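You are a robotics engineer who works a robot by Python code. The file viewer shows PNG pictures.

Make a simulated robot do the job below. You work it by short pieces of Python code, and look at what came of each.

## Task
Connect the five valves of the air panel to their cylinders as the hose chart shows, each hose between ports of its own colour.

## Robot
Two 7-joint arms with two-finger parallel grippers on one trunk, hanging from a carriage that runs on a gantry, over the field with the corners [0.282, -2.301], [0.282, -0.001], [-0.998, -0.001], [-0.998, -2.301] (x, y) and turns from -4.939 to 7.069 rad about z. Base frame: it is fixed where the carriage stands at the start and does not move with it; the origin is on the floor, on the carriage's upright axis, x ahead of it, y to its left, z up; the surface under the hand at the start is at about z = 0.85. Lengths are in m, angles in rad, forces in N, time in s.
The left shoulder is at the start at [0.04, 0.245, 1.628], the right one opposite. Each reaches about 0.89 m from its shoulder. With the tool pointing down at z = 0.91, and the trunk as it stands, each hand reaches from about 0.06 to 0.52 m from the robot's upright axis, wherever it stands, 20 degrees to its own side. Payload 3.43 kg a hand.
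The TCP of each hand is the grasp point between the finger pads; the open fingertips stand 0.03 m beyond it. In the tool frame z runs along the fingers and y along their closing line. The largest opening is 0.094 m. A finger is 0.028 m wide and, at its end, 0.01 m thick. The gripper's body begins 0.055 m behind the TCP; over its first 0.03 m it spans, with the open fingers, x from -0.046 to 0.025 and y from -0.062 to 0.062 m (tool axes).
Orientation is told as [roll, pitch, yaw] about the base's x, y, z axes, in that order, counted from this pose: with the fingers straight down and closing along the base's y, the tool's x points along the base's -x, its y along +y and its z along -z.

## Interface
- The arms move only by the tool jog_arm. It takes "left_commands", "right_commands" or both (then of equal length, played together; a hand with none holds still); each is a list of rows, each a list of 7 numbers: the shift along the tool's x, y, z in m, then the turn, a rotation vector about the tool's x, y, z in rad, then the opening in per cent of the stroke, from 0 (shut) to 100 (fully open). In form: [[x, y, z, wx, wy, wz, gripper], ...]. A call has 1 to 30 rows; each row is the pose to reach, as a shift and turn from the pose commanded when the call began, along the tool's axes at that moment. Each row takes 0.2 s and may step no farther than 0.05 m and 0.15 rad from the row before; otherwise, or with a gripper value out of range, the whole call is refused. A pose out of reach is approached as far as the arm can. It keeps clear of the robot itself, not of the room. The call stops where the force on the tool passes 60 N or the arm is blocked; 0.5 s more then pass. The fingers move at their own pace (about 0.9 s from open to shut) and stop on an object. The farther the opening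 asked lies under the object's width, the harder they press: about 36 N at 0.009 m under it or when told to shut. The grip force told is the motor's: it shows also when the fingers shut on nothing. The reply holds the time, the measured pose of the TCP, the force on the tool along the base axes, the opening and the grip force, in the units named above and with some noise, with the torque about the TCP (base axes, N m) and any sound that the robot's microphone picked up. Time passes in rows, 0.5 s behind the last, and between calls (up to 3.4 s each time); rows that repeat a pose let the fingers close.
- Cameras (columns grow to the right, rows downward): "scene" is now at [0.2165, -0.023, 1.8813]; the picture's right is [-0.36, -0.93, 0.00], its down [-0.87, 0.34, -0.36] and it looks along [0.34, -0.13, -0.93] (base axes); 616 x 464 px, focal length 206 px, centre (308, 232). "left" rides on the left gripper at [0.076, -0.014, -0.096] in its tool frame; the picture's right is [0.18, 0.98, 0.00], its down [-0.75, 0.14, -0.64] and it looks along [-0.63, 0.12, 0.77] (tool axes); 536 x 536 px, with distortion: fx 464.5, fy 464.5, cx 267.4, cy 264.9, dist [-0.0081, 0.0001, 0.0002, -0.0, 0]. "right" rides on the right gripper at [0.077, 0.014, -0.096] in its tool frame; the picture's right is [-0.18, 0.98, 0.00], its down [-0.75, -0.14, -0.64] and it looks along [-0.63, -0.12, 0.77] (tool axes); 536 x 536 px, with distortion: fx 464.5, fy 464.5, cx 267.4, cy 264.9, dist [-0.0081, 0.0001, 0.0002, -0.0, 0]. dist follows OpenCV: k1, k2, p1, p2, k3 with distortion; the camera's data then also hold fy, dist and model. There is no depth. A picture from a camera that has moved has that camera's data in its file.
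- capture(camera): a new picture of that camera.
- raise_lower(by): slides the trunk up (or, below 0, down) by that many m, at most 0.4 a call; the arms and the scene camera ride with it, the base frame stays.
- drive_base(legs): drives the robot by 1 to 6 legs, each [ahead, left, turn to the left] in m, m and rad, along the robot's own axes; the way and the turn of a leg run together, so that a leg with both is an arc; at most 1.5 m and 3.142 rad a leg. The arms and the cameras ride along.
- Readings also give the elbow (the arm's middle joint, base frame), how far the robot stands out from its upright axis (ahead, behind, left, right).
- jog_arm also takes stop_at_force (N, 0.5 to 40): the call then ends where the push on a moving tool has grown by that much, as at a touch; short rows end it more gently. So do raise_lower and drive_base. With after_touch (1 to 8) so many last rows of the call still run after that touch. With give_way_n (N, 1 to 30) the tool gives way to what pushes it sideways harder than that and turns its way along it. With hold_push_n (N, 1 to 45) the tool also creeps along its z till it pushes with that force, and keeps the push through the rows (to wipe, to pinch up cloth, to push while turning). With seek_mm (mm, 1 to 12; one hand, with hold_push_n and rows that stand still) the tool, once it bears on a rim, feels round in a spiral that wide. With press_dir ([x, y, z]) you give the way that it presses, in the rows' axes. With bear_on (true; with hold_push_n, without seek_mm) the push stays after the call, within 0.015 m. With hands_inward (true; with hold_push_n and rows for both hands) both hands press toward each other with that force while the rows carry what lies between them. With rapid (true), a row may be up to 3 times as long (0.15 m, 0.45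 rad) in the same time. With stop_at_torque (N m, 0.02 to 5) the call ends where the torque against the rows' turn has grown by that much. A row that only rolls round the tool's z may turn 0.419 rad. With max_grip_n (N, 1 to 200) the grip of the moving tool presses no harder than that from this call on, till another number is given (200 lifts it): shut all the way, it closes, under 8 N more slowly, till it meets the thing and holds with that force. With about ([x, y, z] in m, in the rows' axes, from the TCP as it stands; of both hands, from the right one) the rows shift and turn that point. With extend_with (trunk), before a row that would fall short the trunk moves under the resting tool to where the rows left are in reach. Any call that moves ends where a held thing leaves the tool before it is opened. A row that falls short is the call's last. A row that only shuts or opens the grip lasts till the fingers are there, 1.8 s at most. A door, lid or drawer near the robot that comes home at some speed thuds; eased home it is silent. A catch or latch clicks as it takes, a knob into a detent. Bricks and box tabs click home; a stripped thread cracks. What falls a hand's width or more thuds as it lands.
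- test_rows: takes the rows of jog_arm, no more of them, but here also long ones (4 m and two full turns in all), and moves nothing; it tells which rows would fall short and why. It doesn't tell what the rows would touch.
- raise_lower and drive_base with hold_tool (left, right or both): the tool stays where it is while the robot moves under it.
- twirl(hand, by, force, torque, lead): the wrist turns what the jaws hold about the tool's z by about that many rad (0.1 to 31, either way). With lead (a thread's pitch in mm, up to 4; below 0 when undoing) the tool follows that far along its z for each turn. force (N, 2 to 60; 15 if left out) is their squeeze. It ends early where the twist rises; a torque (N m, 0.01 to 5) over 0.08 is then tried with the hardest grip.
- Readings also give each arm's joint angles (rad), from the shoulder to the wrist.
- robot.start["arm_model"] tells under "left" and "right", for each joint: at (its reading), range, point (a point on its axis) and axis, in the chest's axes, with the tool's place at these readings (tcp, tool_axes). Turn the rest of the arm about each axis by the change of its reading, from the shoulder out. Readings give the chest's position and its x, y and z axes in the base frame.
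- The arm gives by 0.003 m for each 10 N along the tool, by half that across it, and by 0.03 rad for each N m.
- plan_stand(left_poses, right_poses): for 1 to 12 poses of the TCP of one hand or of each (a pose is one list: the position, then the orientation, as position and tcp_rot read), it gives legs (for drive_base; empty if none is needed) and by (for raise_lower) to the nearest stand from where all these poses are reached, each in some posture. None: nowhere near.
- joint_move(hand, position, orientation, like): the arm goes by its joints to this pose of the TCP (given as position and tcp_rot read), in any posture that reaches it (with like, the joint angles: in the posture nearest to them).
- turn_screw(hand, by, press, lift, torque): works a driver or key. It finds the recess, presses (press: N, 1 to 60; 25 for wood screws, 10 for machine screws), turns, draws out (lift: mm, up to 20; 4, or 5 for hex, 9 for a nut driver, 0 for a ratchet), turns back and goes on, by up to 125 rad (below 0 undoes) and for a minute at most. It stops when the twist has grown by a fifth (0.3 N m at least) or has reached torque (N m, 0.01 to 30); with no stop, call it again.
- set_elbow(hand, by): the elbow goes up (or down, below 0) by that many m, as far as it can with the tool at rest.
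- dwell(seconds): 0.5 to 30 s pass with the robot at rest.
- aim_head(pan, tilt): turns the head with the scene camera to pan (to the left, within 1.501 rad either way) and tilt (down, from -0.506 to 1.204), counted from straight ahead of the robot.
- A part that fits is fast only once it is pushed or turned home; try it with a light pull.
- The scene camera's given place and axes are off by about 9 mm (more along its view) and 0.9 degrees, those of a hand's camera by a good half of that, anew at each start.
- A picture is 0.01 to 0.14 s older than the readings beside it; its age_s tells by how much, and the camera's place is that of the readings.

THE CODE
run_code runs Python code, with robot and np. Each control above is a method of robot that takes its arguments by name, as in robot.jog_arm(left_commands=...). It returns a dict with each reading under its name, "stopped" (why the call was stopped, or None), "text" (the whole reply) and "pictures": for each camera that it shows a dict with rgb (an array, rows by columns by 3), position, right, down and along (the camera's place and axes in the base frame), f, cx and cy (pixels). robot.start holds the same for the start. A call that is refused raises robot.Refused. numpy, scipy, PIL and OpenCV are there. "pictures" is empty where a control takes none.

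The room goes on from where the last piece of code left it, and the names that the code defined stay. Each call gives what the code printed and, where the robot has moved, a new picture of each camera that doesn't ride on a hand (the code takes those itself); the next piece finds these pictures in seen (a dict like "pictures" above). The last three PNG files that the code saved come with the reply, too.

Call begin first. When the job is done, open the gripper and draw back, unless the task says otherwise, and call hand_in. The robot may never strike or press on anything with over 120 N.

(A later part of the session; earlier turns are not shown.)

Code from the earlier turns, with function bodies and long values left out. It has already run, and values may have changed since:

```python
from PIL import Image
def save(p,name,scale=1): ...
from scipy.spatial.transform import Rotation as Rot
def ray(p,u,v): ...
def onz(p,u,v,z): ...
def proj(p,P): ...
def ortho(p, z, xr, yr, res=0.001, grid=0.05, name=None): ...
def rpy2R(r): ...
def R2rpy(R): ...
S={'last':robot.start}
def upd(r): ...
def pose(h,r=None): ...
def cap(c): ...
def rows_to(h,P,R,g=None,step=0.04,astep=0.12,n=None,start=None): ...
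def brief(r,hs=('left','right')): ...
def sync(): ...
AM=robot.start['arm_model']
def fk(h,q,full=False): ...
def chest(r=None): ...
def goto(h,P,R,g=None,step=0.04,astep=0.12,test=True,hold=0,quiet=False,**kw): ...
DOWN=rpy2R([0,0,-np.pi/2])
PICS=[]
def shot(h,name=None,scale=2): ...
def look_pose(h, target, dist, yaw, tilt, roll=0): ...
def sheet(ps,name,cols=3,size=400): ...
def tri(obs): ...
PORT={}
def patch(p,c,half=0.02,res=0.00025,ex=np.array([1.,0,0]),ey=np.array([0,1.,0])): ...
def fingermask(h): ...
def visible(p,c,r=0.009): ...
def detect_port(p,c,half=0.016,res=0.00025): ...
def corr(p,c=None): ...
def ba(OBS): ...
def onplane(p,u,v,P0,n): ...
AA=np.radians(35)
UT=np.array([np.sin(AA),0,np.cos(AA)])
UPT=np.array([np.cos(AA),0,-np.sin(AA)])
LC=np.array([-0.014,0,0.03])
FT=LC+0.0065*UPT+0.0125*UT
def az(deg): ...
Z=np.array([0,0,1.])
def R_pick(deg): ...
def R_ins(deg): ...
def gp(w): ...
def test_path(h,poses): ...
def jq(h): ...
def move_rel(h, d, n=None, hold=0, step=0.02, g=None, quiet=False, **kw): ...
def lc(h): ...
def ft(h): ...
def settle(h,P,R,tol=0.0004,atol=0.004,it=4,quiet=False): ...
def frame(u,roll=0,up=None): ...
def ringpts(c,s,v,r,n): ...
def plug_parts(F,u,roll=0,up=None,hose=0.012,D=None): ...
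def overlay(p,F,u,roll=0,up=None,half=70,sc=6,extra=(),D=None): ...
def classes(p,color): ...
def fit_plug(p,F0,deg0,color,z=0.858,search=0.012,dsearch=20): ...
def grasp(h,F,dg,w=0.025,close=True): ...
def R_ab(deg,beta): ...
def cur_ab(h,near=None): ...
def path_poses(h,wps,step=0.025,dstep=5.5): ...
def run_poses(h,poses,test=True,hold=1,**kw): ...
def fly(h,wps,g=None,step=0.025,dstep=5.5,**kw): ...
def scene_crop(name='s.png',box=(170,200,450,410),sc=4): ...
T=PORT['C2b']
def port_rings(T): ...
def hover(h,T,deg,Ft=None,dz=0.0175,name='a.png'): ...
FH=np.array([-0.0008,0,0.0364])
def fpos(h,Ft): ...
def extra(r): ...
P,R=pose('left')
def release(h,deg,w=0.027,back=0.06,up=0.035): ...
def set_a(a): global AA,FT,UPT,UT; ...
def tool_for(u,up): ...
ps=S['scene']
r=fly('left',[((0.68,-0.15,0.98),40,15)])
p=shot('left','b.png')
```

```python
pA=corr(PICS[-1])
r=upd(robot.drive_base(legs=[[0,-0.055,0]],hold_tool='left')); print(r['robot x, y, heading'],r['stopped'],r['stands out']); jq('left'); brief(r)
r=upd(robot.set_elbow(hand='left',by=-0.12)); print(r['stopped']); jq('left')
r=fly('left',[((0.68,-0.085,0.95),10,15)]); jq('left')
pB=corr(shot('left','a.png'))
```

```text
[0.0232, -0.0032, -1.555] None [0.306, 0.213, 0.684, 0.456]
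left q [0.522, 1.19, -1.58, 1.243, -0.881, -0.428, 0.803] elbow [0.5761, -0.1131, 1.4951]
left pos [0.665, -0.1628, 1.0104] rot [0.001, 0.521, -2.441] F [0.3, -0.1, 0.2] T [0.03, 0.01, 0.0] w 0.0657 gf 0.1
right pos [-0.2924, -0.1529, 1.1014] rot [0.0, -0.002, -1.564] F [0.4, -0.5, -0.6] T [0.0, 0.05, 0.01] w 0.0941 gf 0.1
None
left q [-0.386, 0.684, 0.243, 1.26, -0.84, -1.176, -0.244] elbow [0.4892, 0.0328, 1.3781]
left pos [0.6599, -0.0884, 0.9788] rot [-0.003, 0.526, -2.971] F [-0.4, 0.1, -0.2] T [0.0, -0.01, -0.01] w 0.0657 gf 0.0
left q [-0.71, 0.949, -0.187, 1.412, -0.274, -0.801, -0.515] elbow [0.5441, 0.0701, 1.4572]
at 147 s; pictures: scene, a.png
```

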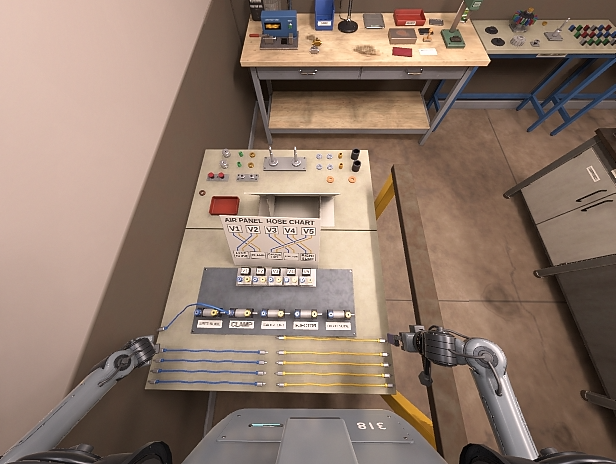

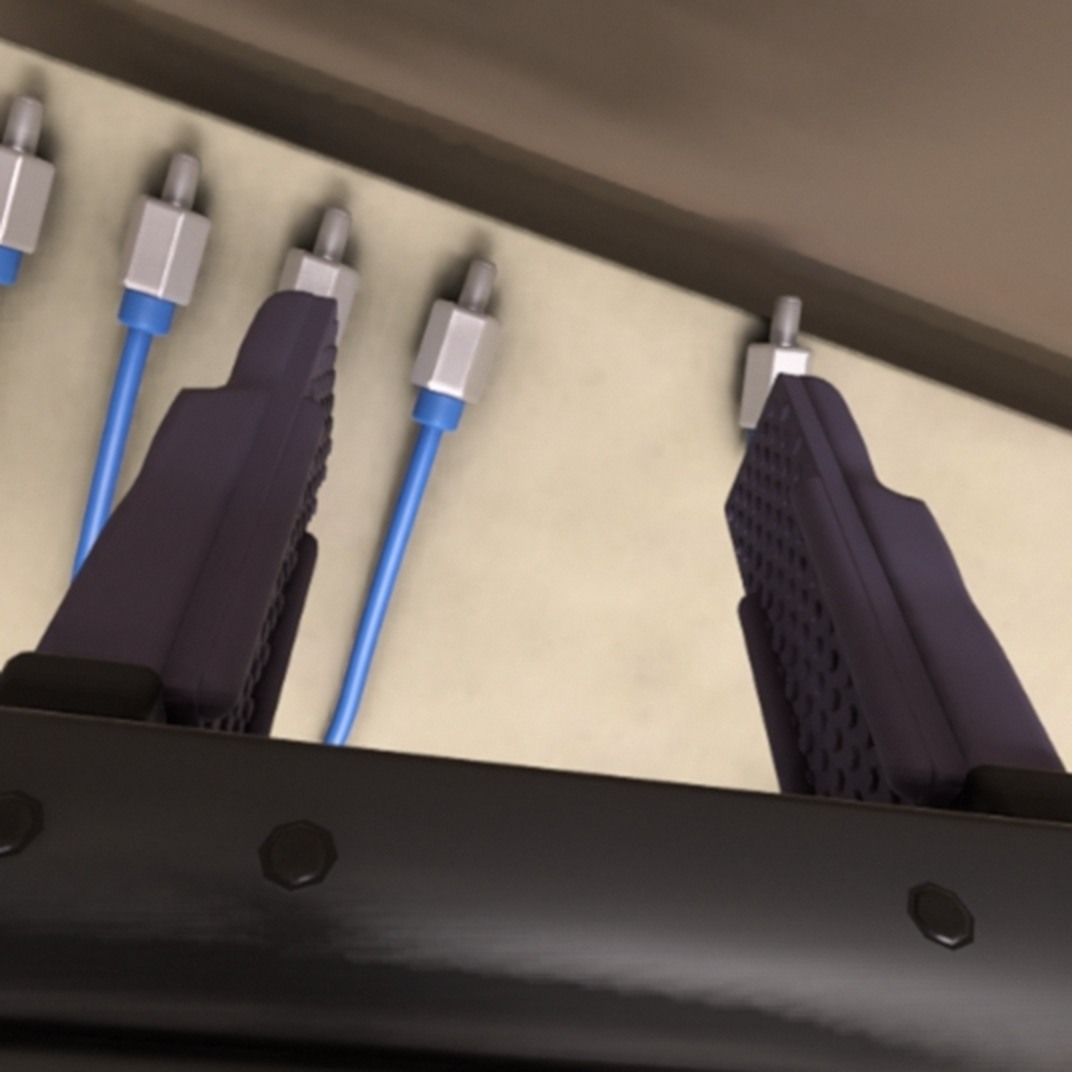

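```python
print('rail end',tri([(S['s3'],423,165),(seen['scene'],394,165)]))
print('tip',tri([(pA,609/2,270/2),(pB,789/2,300/2)]))
F,dg,s_=fit_plug(pA,np.array([0.70,-0.145,0.858]),15,'b'); print(F,dg,s_)
sheet([overlay(pA,F,az(dg),half=50,sc=6),overlay(pB,F,az(dg),half=50,sc=6)],'a.png',cols=2,size=600)
```

```text
rail end (array([-0.38605531, -0.90482991,  1.05274333]), [array([ 0. , -0.2]), array([-0. ,  0.2])])
tip (array([ 0.72159664, -0.15048111,  0.85630364]), [array([-0.4,  0.4]), array([ 0.3, -0.6])])
[ 0.70990766 -0.15332632  0.858     ] 17.622202919989483 -4.199401378631592
at 147 s; pictures: a.png
```

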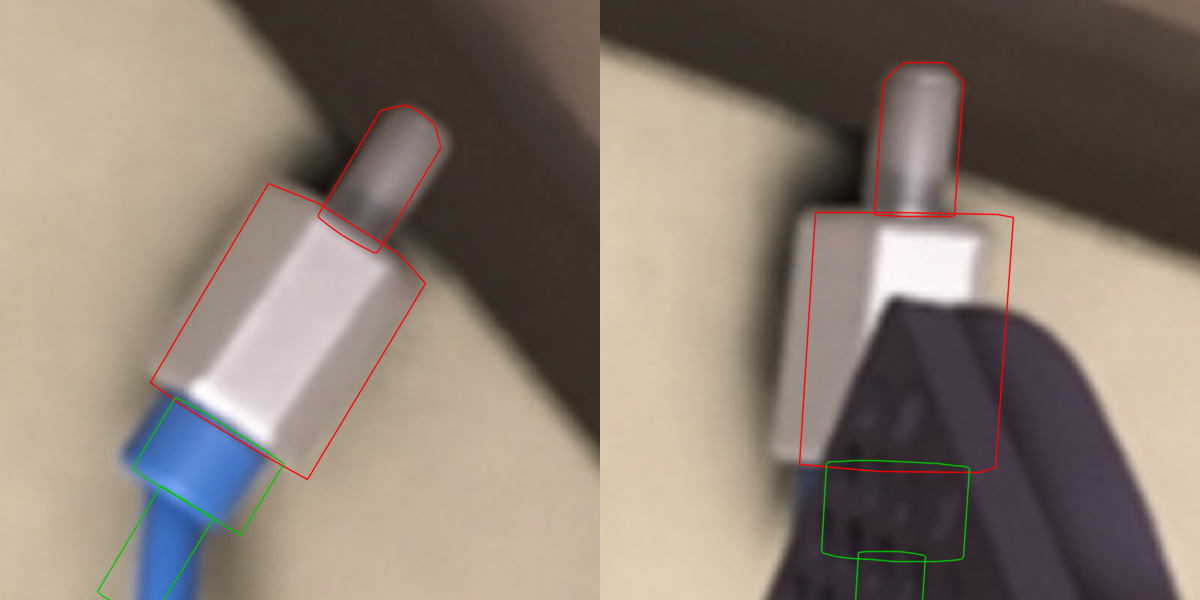

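```python
_pp=plug_parts
def plug_parts(F,u,roll=0,up=None,hose=0.003,D=None): return _pp(F,u,roll,up,hose,D)
def prelook(h,F,dg,color,dz=0.04,name='a.png',search=0.008,dsearch=10):
    r=fly(h,[((F[0],F[1],0.858+dz),dg,0)],g=65,hold=3)
    if r is None: return None
    p=corr(shot(h)); F,dg,s_=fit_plug(p,np.array([F[0],F[1],0.858]),dg,color,search=search,dsearch=dsearch); print('fit',F.round(4),round(dg,1),round(s_,1))
    sheet([p['rgb'],overlay(p,F,az(dg),half=60,sc=5)],name,cols=2,size=640); jq(h)
    return F,dg
F,dg=prelook('left',F,14,'b',dz=0.05)
```

```text
left pos [0.6818, -0.161, 0.934] rot [0.006, 0.783, -2.889] F [-0.4, -0.4, 0.4] T [0.01, -0.02, 0.02] w 0.0607 gf 0.2
fit [ 0.7112 -0.1532  0.858 ] 15.1 -5.5
left q [-0.204, 0.766, -0.527, 0.977, -0.024, -0.984, -0.71] elbow [0.4935, -0.0125, 1.3745]
at 149 s; pictures: scene, a.png
```

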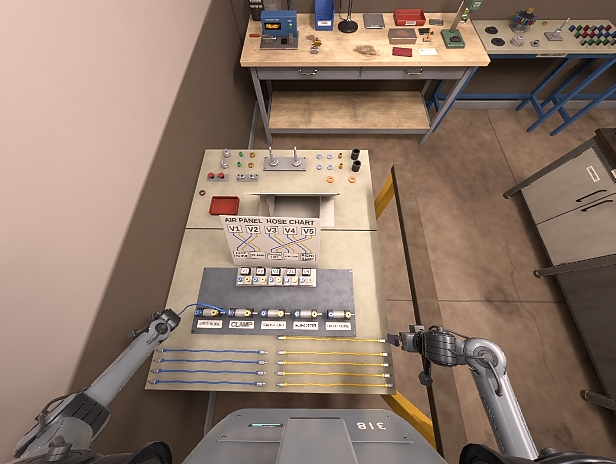

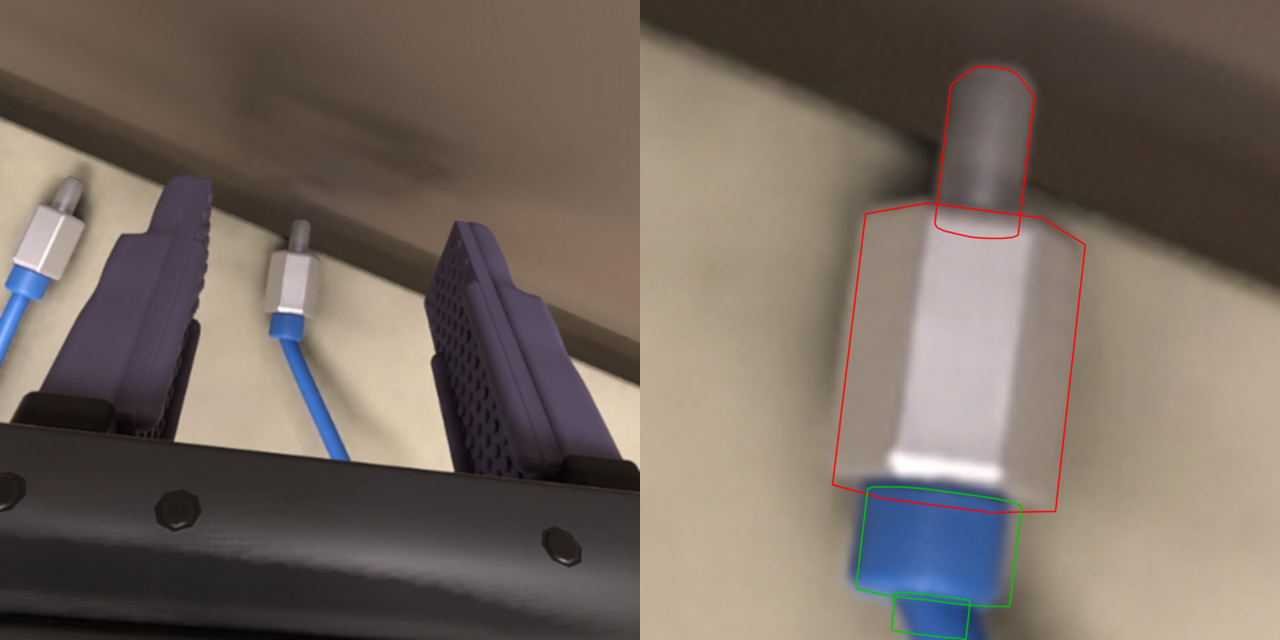

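```python
def inhand(h,Ft=None,name='a.png',extra_=()):
    Ft=FT if Ft is None else Ft
    p=corr(shot(h)); P,R=cam_tcp(p)
    sheet([p['rgb'],overlay(p,P+R@Ft,R@UT,0,R@UPT,half=80,sc=4,extra=extra_)],name,cols=2,size=640)
    return p
# camera mount as reported, from all pictures
MOUNT={}
for h in ('left','right'):
    ts=[];Rs=[]
    for p in PICS:
        if p['hand']==h:
            P,R=p['tcp']; ts.append(R.T@(p['position']-P)); Rs.append(R.T@np.stack([p['right'],p['down'],p['along']],1))
    MOUNT[h]=(np.median(ts,0),Rot.from_matrix(Rs).mean().as_matrix()); print(h,MOUNT[h][0],np.std(ts,0))
def cam_tcp(p):
    q=p.get('raw',p); t,Rm=MOUNT[q['hand']]; R=np.stack([q['right'],q['down'],q['along']],1)@Rm.T
    return q['position']-R@t,R
r=grasp('left',F,13.5,0.034,close=False)
p=inhand('left')
```

```text
left [ 0.07562717 -0.01410115 -0.09580918] [0.00101965 0.00091916 0.00101313]
right [ 0.0756114   0.0142642  -0.09599501] [0.00060187 0.00059803 0.00073765]
settle 2 [ 0.6 -0.7  1.5] [-0.007  0.008 -0.002]
left pos [0.684, -0.1593, 0.8828] rot [0.009, 0.776, -2.902] F [0.3, 0.2, -0.4] T [0.02, 0.0, -0.02] w 0.034 gf 0.0
lc [ 0.6948 -0.1569  0.8516] err [-0.3  0.3  0.5]
at 153 s; pictures: scene, a.png
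```

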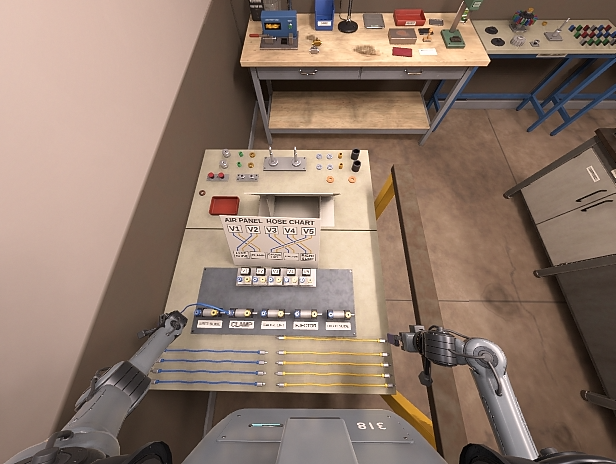

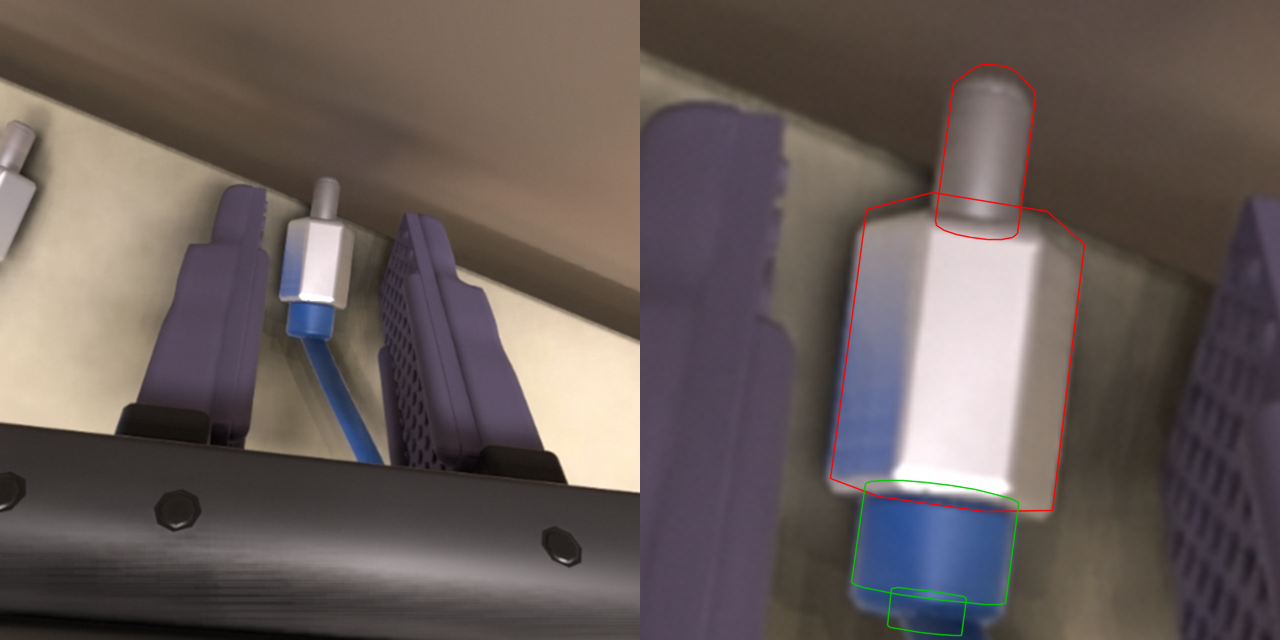

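```python
class Halt(Exception): pass
def ok(r):
    if r is None or r['stopped']: raise Halt(None if r is None else r['stopped'])
    return r
ok(move_rel('left',[0,0,0],g=0,hold=4))
ok(fly('left',[((0.70,-0.155,0.89),13,0),((0.66,-0.17,0.96),10,15)],step=0.015,dstep=4))
ok(goto('right',[-0.2,-0.2,1.1],DOWN))
r=ok(upd(robot.raise_lower(by=-0.07,hold_tool='both'))); jq('left'); jq('right'); brief(r)
p=inhand('left'); scene_crop(box=(130,200,410,410))
```

```text
left pos [0.6841, -0.1592, 0.8829] rot [0.009, 0.776, -2.902] F [-0.2, 0.5, 0.7] T [0.02, -0.04, 0.0] w 0.0168 gf 35.7
left pos [0.6389, -0.1753, 0.9893] rot [-0.006, 0.528, -2.965] F [0.3, -0.4, -0.4] T [0.02, 0.01, -0.01] w 0.0168 gf 36.1
right pos [-0.2024, -0.1976, 1.102] rot [-0.006, 0.0, -1.568] F [0.5, -0.5, -0.2] T [-0.04, -0.01, -0.03] w 0.0941 gf 0.1
left q [-0.684, 0.857, 0.154, 1.634, -0.646, -1.068, -0.494] elbow [0.5283, 0.0797, 1.3713]
right q [0.543, 0.997, -1.319, 2.351, -1.463, -0.819, 2.819] elbow [-0.4843, -0.1644, 1.3869]
left pos [0.6393, -0.1741, 0.9867] rot [-0.006, 0.53, -2.965] F [-0.4, 0.2, 0.3] T [0.03, 0.01, 0.02] w 0.0168 gf 35.4
right pos [-0.2013, -0.1986, 1.0993] rot [-0.002, 0.0, -1.57] F [1.0, -0.9, -0.3] T [0.01, 0.0, -0.01] w 0.0941 gf 0.1
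at 160 s; pictures: scene, a.png, s.png
```

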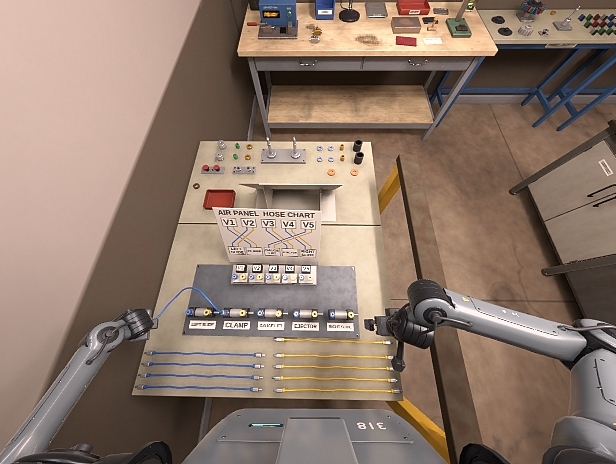

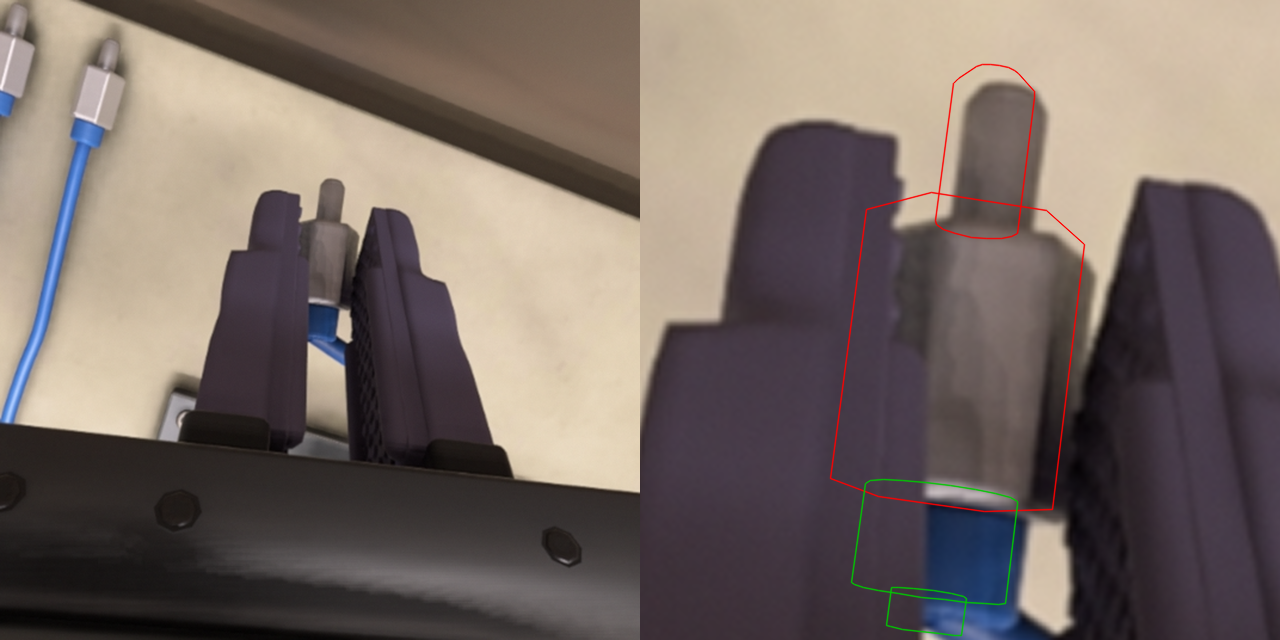

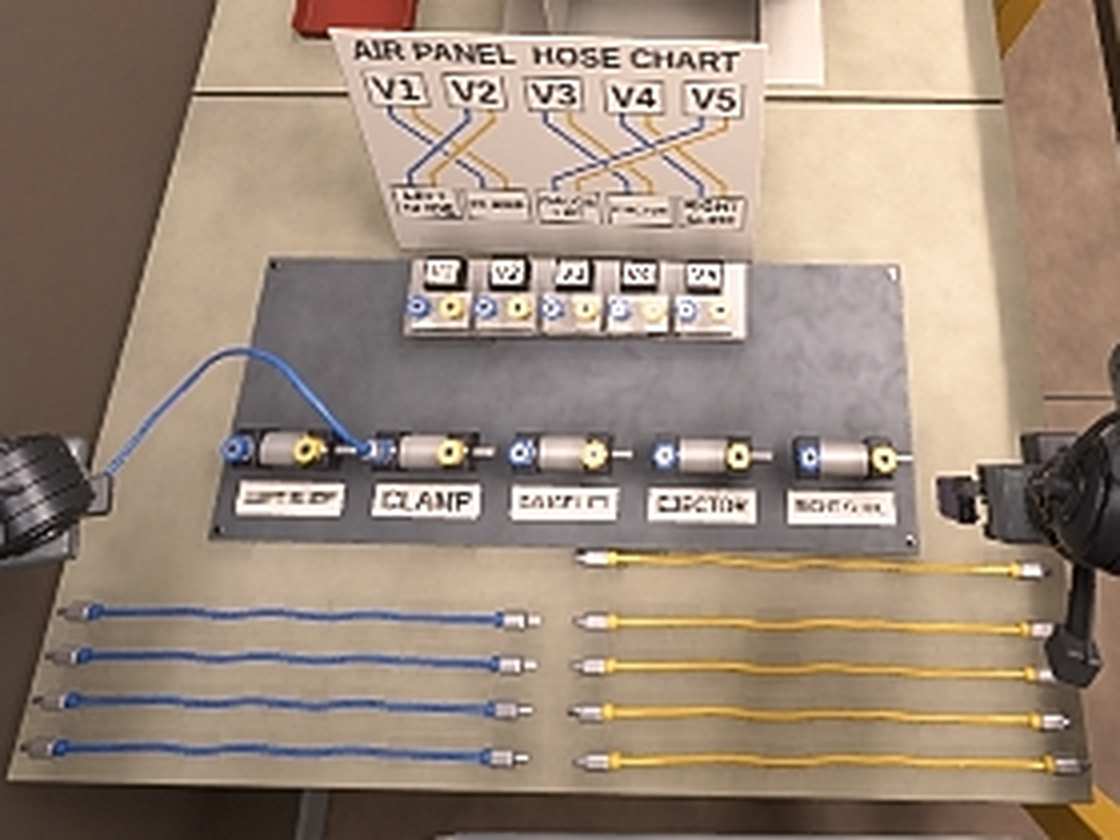

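```python
FH=FT-0.0012*UT-0.0006*UPT+np.array([0,0.0005,0]); T=PORT['V1b']
ok(fly('left',[((0.60,-0.24,1.03),5,45),((0.50,-0.33,1.04),-10,80)],step=0.02,dstep=4)); jq('left')
scene_crop(box=(130,200,410,410)); p=inhand('left',FH)
```

```text
left pos [0.5205, -0.3333, 1.0747] rot [-0.002, -0.61, 2.968] F [0.2, -0.1, -0.8] T [0.0, 0.02, 0.0] w 0.0168 gf 35.7
left q [0.368, 1.115, -0.627, 1.098, -1.47, 0.26, -0.492] elbow [0.571, -0.1182, 1.4115]
at 165 s; pictures: scene, s.png, a.png
```

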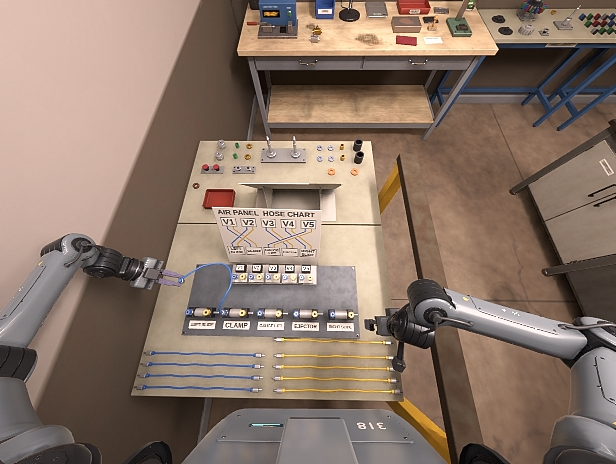

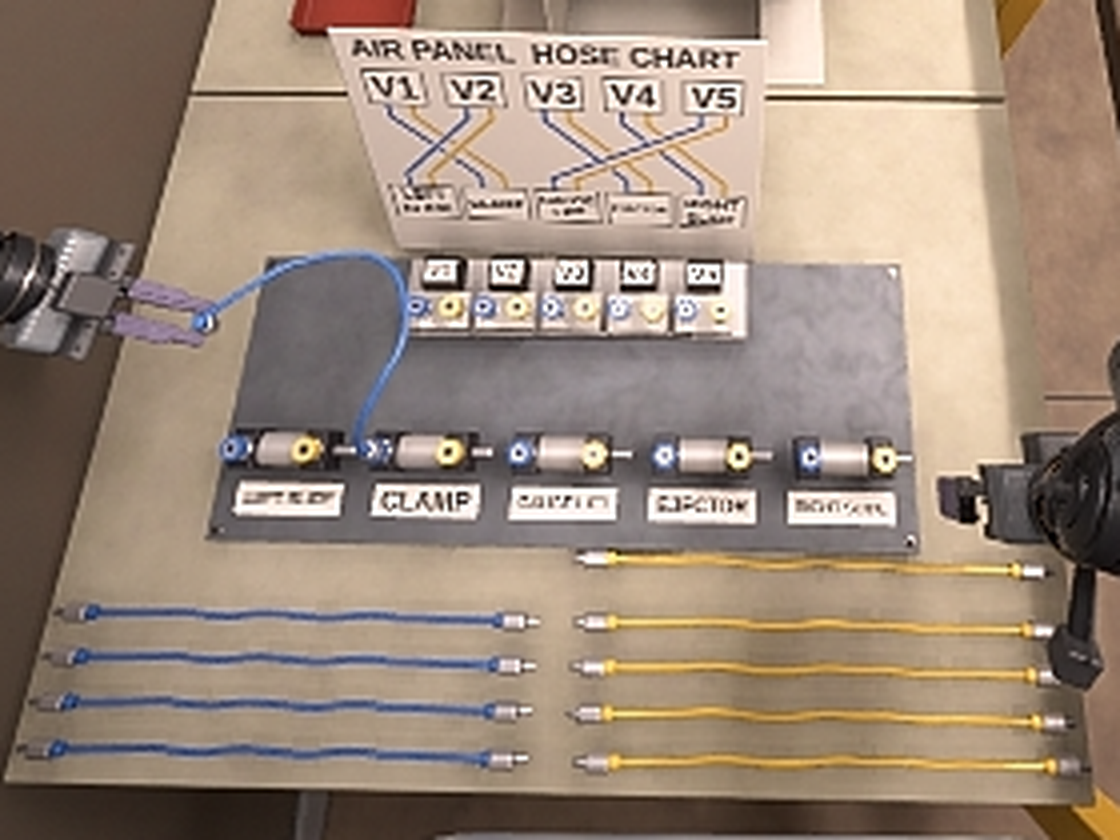

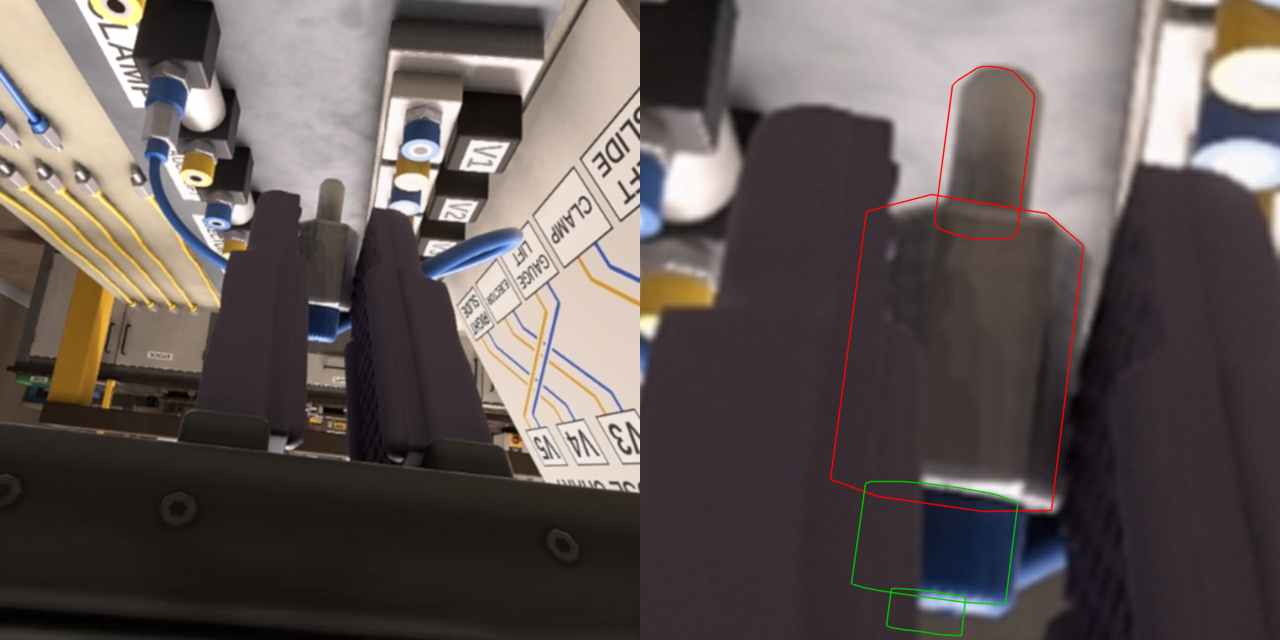

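```python
ok(fly('left',[((0.45,-0.31,1.14),-5,65),((0.36,-0.30,1.20),0,55)],step=0.02,dstep=4)); jq('left')
scene_crop(box=(130,200,410,410)); p=shot('left','a.png',1.5)
```

```text
left pos [0.3636, -0.2989, 1.2367] rot [0.005, -0.181, 3.138] F [-0.1, 0.0, -0.5] T [-0.03, 0.02, -0.01] w 0.0168 gf 35.9
left q [0.407, 1.398, -0.534, 2.34, -1.457, -0.079, 0.815] elbow [0.6025, -0.0897, 1.5034]
at 168 s; pictures: scene, s.png, a.png
```

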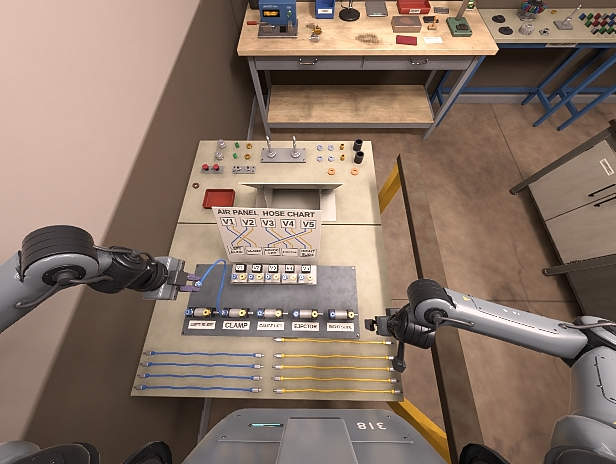

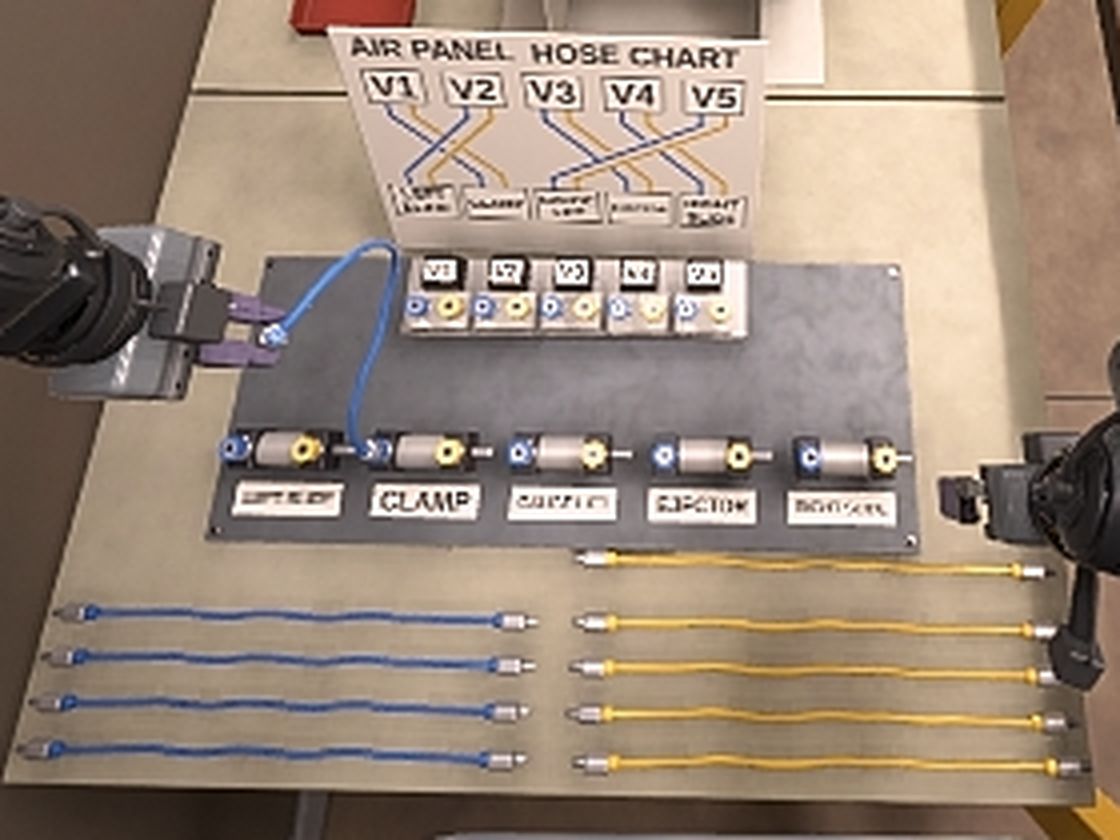

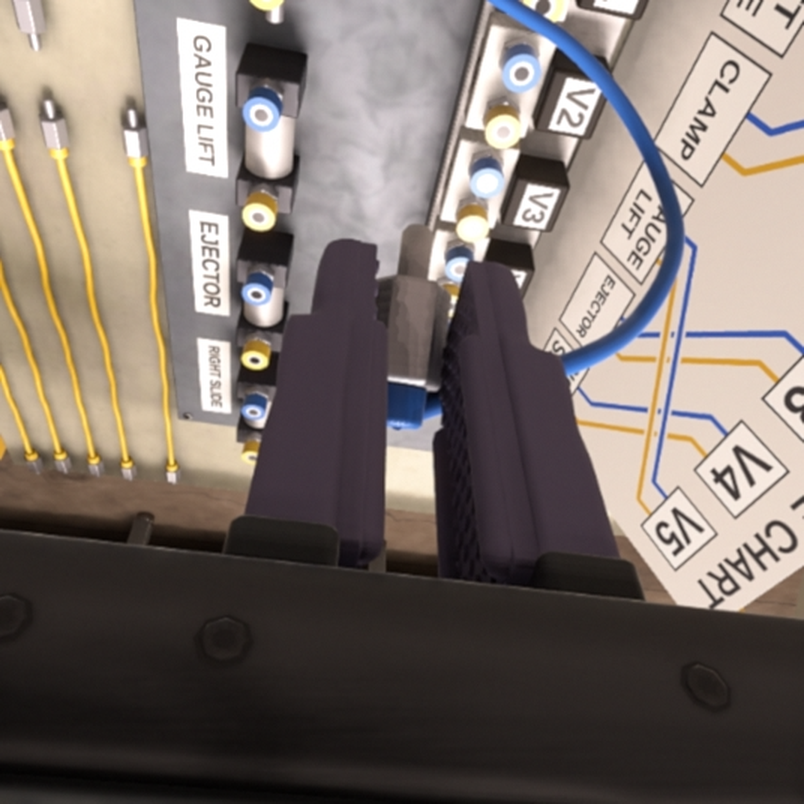

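```python
wp=[((0.33,-0.28,1.17),40,48),((0.30,-0.27,1.15),100,50),((0.27,-0.27,1.12),170,55),((0.26,-0.30,1.06),190,75)]
r=fly('left',wp,step=0.02,dstep=5); jq('left')
scene_crop(box=(130,200,410,410)); p=shot('left','a.png',1.5)
```

```text
TEST: left hand would fall short: row 16, 17, 18, 19, 20, 21, 22, 23, 24, 25, 26, 27, 28 (row 16: joint 5, 7 at its end (1 is at the shoulder); short by 0.004 m and 0.087 rad; another posture of the arm reaches the last pose; with extend_with the robot looks for a place from which the rows are in reach) 30
left q [0.407, 1.398, -0.534, 2.34, -1.457, -0.079, 0.815] elbow [0.6025, -0.0897, 1.5034]
at 168 s; pictures: scene, s.png, a.png
```

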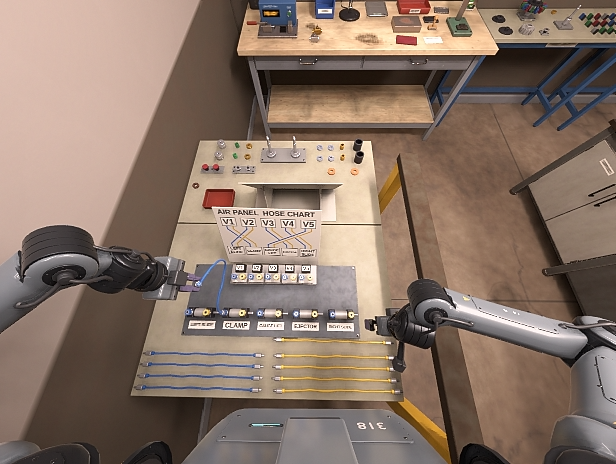

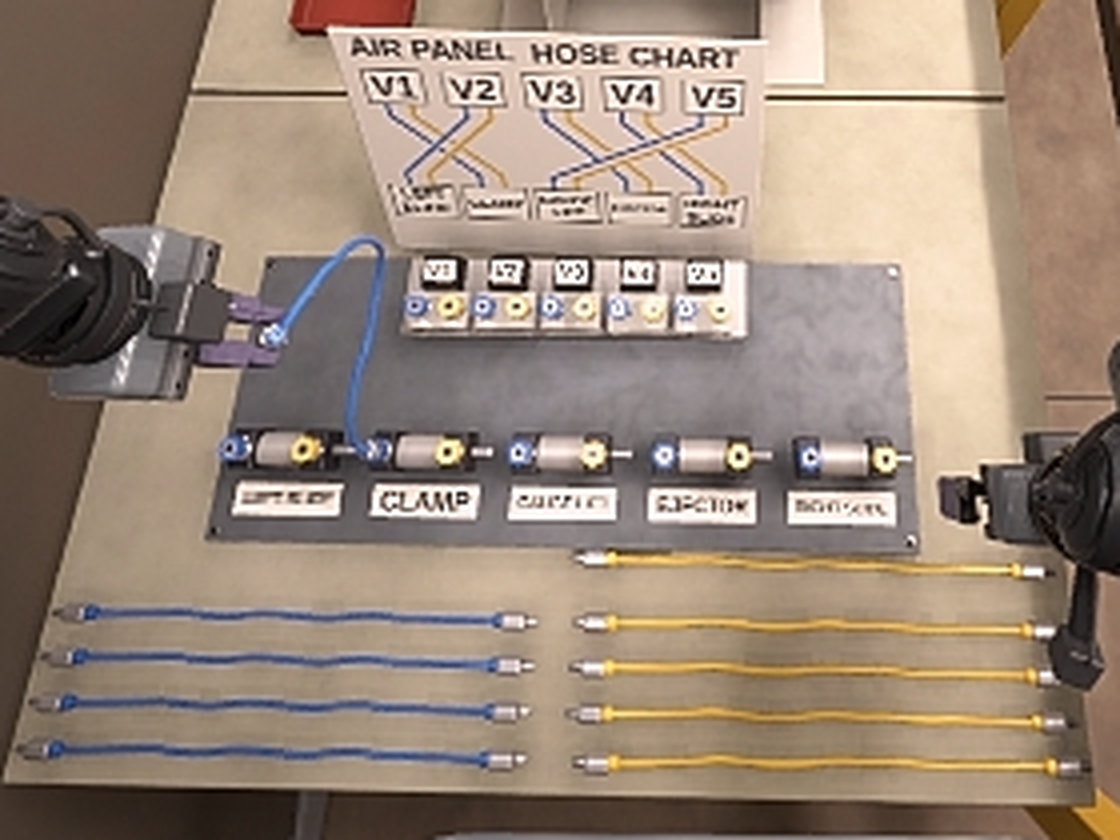

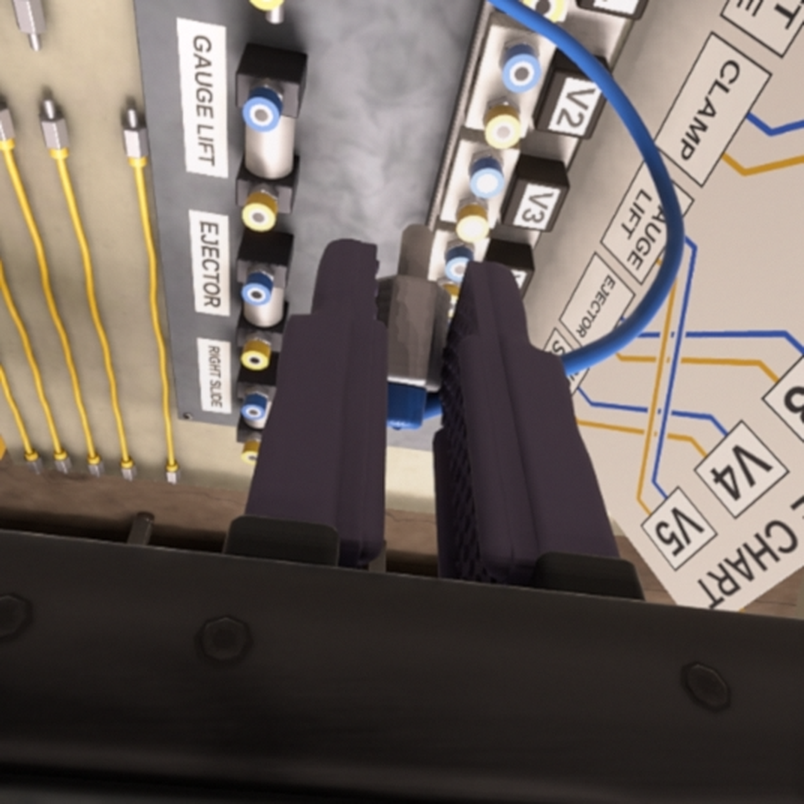

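```python
r=ok(upd(robot.raise_lower(by=0.07,hold_tool='both'))); jq('left'); jq('right')
r=upd(robot.set_elbow(hand='left',by=-0.2)); print(r['stopped']); extra(r); jq('left')
ps_=path_poses('left',wp,0.03,8); print(len(ps_),test_path('left',ps_[:30]))
```

```text
left q [0.284, 1.328, -0.621, 2.217, -1.325, -0.244, 0.674] elbow [0.5966, -0.0865, 1.5408]
right q [0.445, 0.991, -1.372, 2.161, -1.134, -0.888, 2.478] elbow [-0.4844, -0.1482, 1.4376]
None
  > left hand out of reach, approached as far as the arm can: row 1
left q [0.115, 1.232, -0.386, 2.206, -1.447, -0.293, 0.661] elbow [0.5916, -0.0742, 1.5109]
27 left hand would fall short: row 16, 17, 18, 19, 20, 21, 22, 23, 24, 25, 26 (row 16: joint 5, 7 at its end (1 is at the shoulder); short by 0.002 m and 0.052 rad; another posture of the arm reaches the last pose; with extend_with the robot looks for a place from which the rows are in reach)
at 171 s; pictures: scene
```

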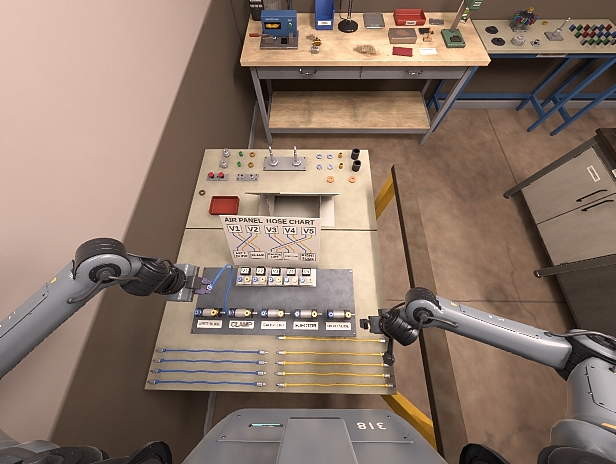

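```python
AX={h:np.array([np.array(a)/np.linalg.norm(a) for a in AM[h]['axis']]) for h in AM}; PT={h:np.array(AM[h]['point']) for h in AM}; AT={h:np.array(AM[h]['at']) for h in AM}; RG={h:np.array(AM[h]['range']) for h in AM}
def rod(a,t):
    K=np.array([[0,-a[2],a[1]],[a[2],0,-a[0]],[-a[1],a[0],0]]); return np.eye(3)+np.sin(t)*K+(1-np.cos(t))*K@K
def fkj(h,q):
    R=np.eye(3); t=np.zeros(3); pts=np.zeros((7,3)); ax=np.zeros((7,3))
    for i in range(7):
        pt=PT[h][i]; pts[i]=R@pt+t; ax[i]=R@AX[h][i]; Ri=rod(AX[h][i],q[i]-AT[h][i]); t=R@(pt-Ri@pt)+t; R=R@Ri
    P=R@np.array(AM[h]['tcp'])+t; Rt=R@np.array(AM[h]['tool_axes']).T
    return P,Rt,np.vstack([np.cross(ax,P-pts).T,ax.T]),pts
def ik(h,P,R,q,it=40):
    q=np.array(q,float)
    for i in range(it):
        p,Rt,J,pts=fkj(h,q); e=np.concatenate([P-p,Rot.from_matrix(R@Rt.T).as_rotvec()])
        if np.linalg.norm(e)<2e-4: return q,pts,J
        dq=J.T@np.linalg.solve(J@J.T+1e-4*np.eye(6),e); q+=dq*min(1,0.5/np.abs(dq).max())
    return None
def manifold(h,P,R,ch=None,q0=None):
    c,Rc=ch or chest(); Pl=Rc.T@(P-c); Rl=Rc.T@R; out=[]
    for seed in ([q0] if q0 is not None else [])+[[0,0.3,0,1.4,0,-1,0],[0,0.3,0,1.4,0,0,1.5],[0,0.3,0,1.4,0,0,-1.5]]:
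        s=ik(h,Pl,Rl,seed)
        if s is not None: break
    else: return []
    for sg in (1,-1):
        q,pts,J=s; n0=np.linalg.svd(J)[2][-1]*sg; part=[]
        for k in range(45):
            n=np.linalg.svd(J)[2][-1]; n=n if n@n0>0 else -n; n0=n
            t=ik(h,Pl,Rl,q+0.15*n,8)
            if t is None: break
            q,pts,J=t; qq=(q+np.pi)%(2*np.pi)-np.pi; m=np.minimum(qq-RG[h][:,0],RG[h][:,1]-qq)
            part.append((qq,m.min(),c+Rc@pts[3]))
        out=part[::-1]+out if sg==1 else out+part
    return out
def show_manifold(h,P,R,ch=None):
    M=[m for m in manifold(h,P,R,ch) if m[1]>0]
    for q,m,e in M[::4]: print('   ',q.round(2),round(m,2),e.round(2))
    if not M: print('    none')
for F_,d_,b_ in [((0.36,-0.30,1.20),0,55),((0.36,-0.30,1.15),0,30)]+wp+[(T+0.01*Z,195,90)]:
    R=R_ab(d_,b_); print(F_,d_,b_); show_manifold('left',np.array(F_)-R@FT,R)
```

```text
(0.36, -0.3, 1.2) 0 55
    none
(0.36, -0.3, 1.15) 0 30
    [ 0.07  0.86 -0.92  2.15  1.3  -1.99 -1.88] 0.02 [ 0.51 -0.07  1.39]
    [-0.17  0.72 -0.58  2.18  0.93 -1.91 -1.77] 0.09 [ 0.48 -0.02  1.36]
    [-0.31  0.53 -0.3   2.2   0.49 -1.87 -1.6 ] 0.14 [0.43 0.03 1.34]
    [-0.37  0.31 -0.07  2.21  0.01 -1.85 -1.42] 0.16 [0.37 0.05 1.32]
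    [-0.35  0.09  0.13  2.2  -0.47 -1.87 -1.23] 0.14 [0.31 0.05 1.3 ]
    [-0.27 -0.14  0.34  2.18 -0.94 -1.92 -1.05] 0.09 [0.24 0.02 1.3 ]
(0.33, -0.28, 1.17) 40 48
    [-0.31  0.53 -0.32  2.28  1.2  -1.99 -1.53] 0.02 [0.44 0.03 1.34]
    [-0.4   0.26 -0.08  2.31  0.75 -1.93 -1.41] 0.08 [0.36 0.06 1.31]
    [-0.41 -0.01  0.13  2.32  0.28 -1.89 -1.27] 0.11 [0.27 0.07 1.31]
    [-0.35 -0.26  0.35  2.32 -0.19 -1.89 -1.13] 0.11 [0.19 0.05 1.31]
(0.3, -0.27, 1.15) 100 50
    [-0.4  -0.4   0.43  2.32 -0.76 -1.76  0.34] 0.0 [0.15 0.06 1.32]
    [-0.5  -0.18  0.21  2.33 -0.29 -1.73  0.17] 0.18 [0.22 0.09 1.32]
    [-0.52  0.11 -0.05  2.33  0.32 -1.73 -0.05] 0.18 [0.31 0.1  1.32]
    [-0.46  0.35 -0.27  2.32  0.79 -1.76 -0.21] 0.19 [0.38 0.08 1.33]
    [-0.31  0.58 -0.52  2.3   1.24 -1.82 -0.34] 0.19 [0.44 0.03 1.34]
(0.27, -0.27, 1.12) 170 55
    [-0.33 -0.31  0.32  2.16 -1.37 -1.89  2.31] 0.09 [0.18 0.04 1.31]
    [-0.42 -0.07  0.1   2.2  -0.91 -1.81  2.16] 0.2 [0.25 0.07 1.31]
    [-0.45  0.15 -0.1   2.22 -0.43 -1.76  1.97] 0.24 [0.32 0.08 1.31]
    [-0.42  0.35 -0.31  2.23  0.05 -1.75  1.76] 0.25 [0.38 0.07 1.32]
    [-0.32  0.53 -0.54  2.22  0.52 -1.77  1.56] 0.24 [0.43 0.03 1.33]
    [-0.07  0.7  -0.91  2.19  1.06 -1.83  1.35] 0.18 [ 0.47 -0.03  1.35]
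    [ 0.2   0.77 -1.26  2.16  1.42 -1.91  1.24] 0.04 [ 0.49 -0.1   1.37]
(0.26, -0.3, 1.06) 190 75
    [ 1.25  0.23 -2.24  1.66 -1.41 -0.33 -1.39] 0.06 [ 0.33 -0.35  1.5 ]
[ 0.35982024 -0.37100109  0.93476789] 195 90
    [ 0.73 -0.12 -1.99  0.09 -1.24 -0.47 -2.35] 0.06 [ 0.21 -0.25  1.37]
    [ 0.73  0.02 -1.63  0.3  -1.24 -0.82 -2.41] 0.23 [ 0.25 -0.26  1.38]
    [ 0.65  0.14 -1.26  0.47 -1.16 -1.18 -2.58] 0.3 [ 0.29 -0.25  1.36]
    [ 0.51  0.22 -0.97  0.67 -0.96 -1.45 -2.87] 0.14 [ 0.32 -0.22  1.34]
    [ 0.34  0.28 -0.88  0.92 -0.26 -1.6   2.75] 0.25 [ 0.34 -0.17  1.32]
    [ 0.31  0.26 -0.93  0.92  0.2  -1.6   2.36] 0.4 [ 0.34 -0.16  1.32]
    [ 0.31  0.2  -0.96  0.83  0.63 -1.57  1.97] 0.44 [ 0.32 -0.16  1.31]
    [ 0.33  0.06 -0.87  0.64  0.99 -1.43  1.6 ] 0.47 [ 0.27 -0.17  1.31]
    [ 0.37 -0.09 -0.58  0.44  1.18 -1.14  1.33] 0.28 [ 0.23 -0.19  1.33]
    [ 0.49 -0.21 -0.09  0.24  1.25 -0.68  1.14] 0.19 [ 0.2  -0.22  1.35]
    [ 0.73 -0.12 -1.98  0.08 -1.24 -0.47 -2.36] 0.04 [ 0.21 -0.25  1.37]
    [ 0.74  0.01 -1.68  0.28 -1.24 -0.78 -2.4 ] 0.22 [ 0.25 -0.26  1.38]
    [ 0.66  0.12 -1.3   0.44 -1.18 -1.14 -2.56] 0.29 [ 0.29 -0.25  1.37]
at 171 s; pictures: none, as the robot has not moved
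```

```python
ok(fly('left',[((0.30,-0.28,1.13),45,65),((0.26,-0.28,1.06),85,70)],step=0.02,dstep=4)); jq('left')
r=upd(robot.set_elbow(hand='left',by=-0.2)); print(r['stopped']); extra(r); jq('left')
wp=[((0.25,-0.31,1.03),165,75),((0.30,-0.36,1.0),190,85),(T+0.04*Z,195,90)]
ps_=path_poses('left',wp,0.03,8); print(len(ps_),test_path('left',ps_[:30]))
scene_crop(box=(130,200,410,410))
```

```text
left pos [0.2607, -0.2654, 1.0945] rot [0.003, -0.437, -1.661] F [-0.8, -0.3, 0.1] T [0.04, -0.02, 0.0] w 0.0168 gf 35.9
left q [-0.461, 0.833, -0.614, 2.143, 0.084, -0.97, 0.82] elbow [0.5104, 0.0473, 1.4001]
None
  > left hand out of reach, approached as far as the arm can: row 1
left q [-0.693, 0.386, -0.22, 2.145, -0.003, -0.965, 0.344] elbow [0.3893, 0.1407, 1.3642]
18 every row is in reach
at 178 s; pictures: scene, s.png
```

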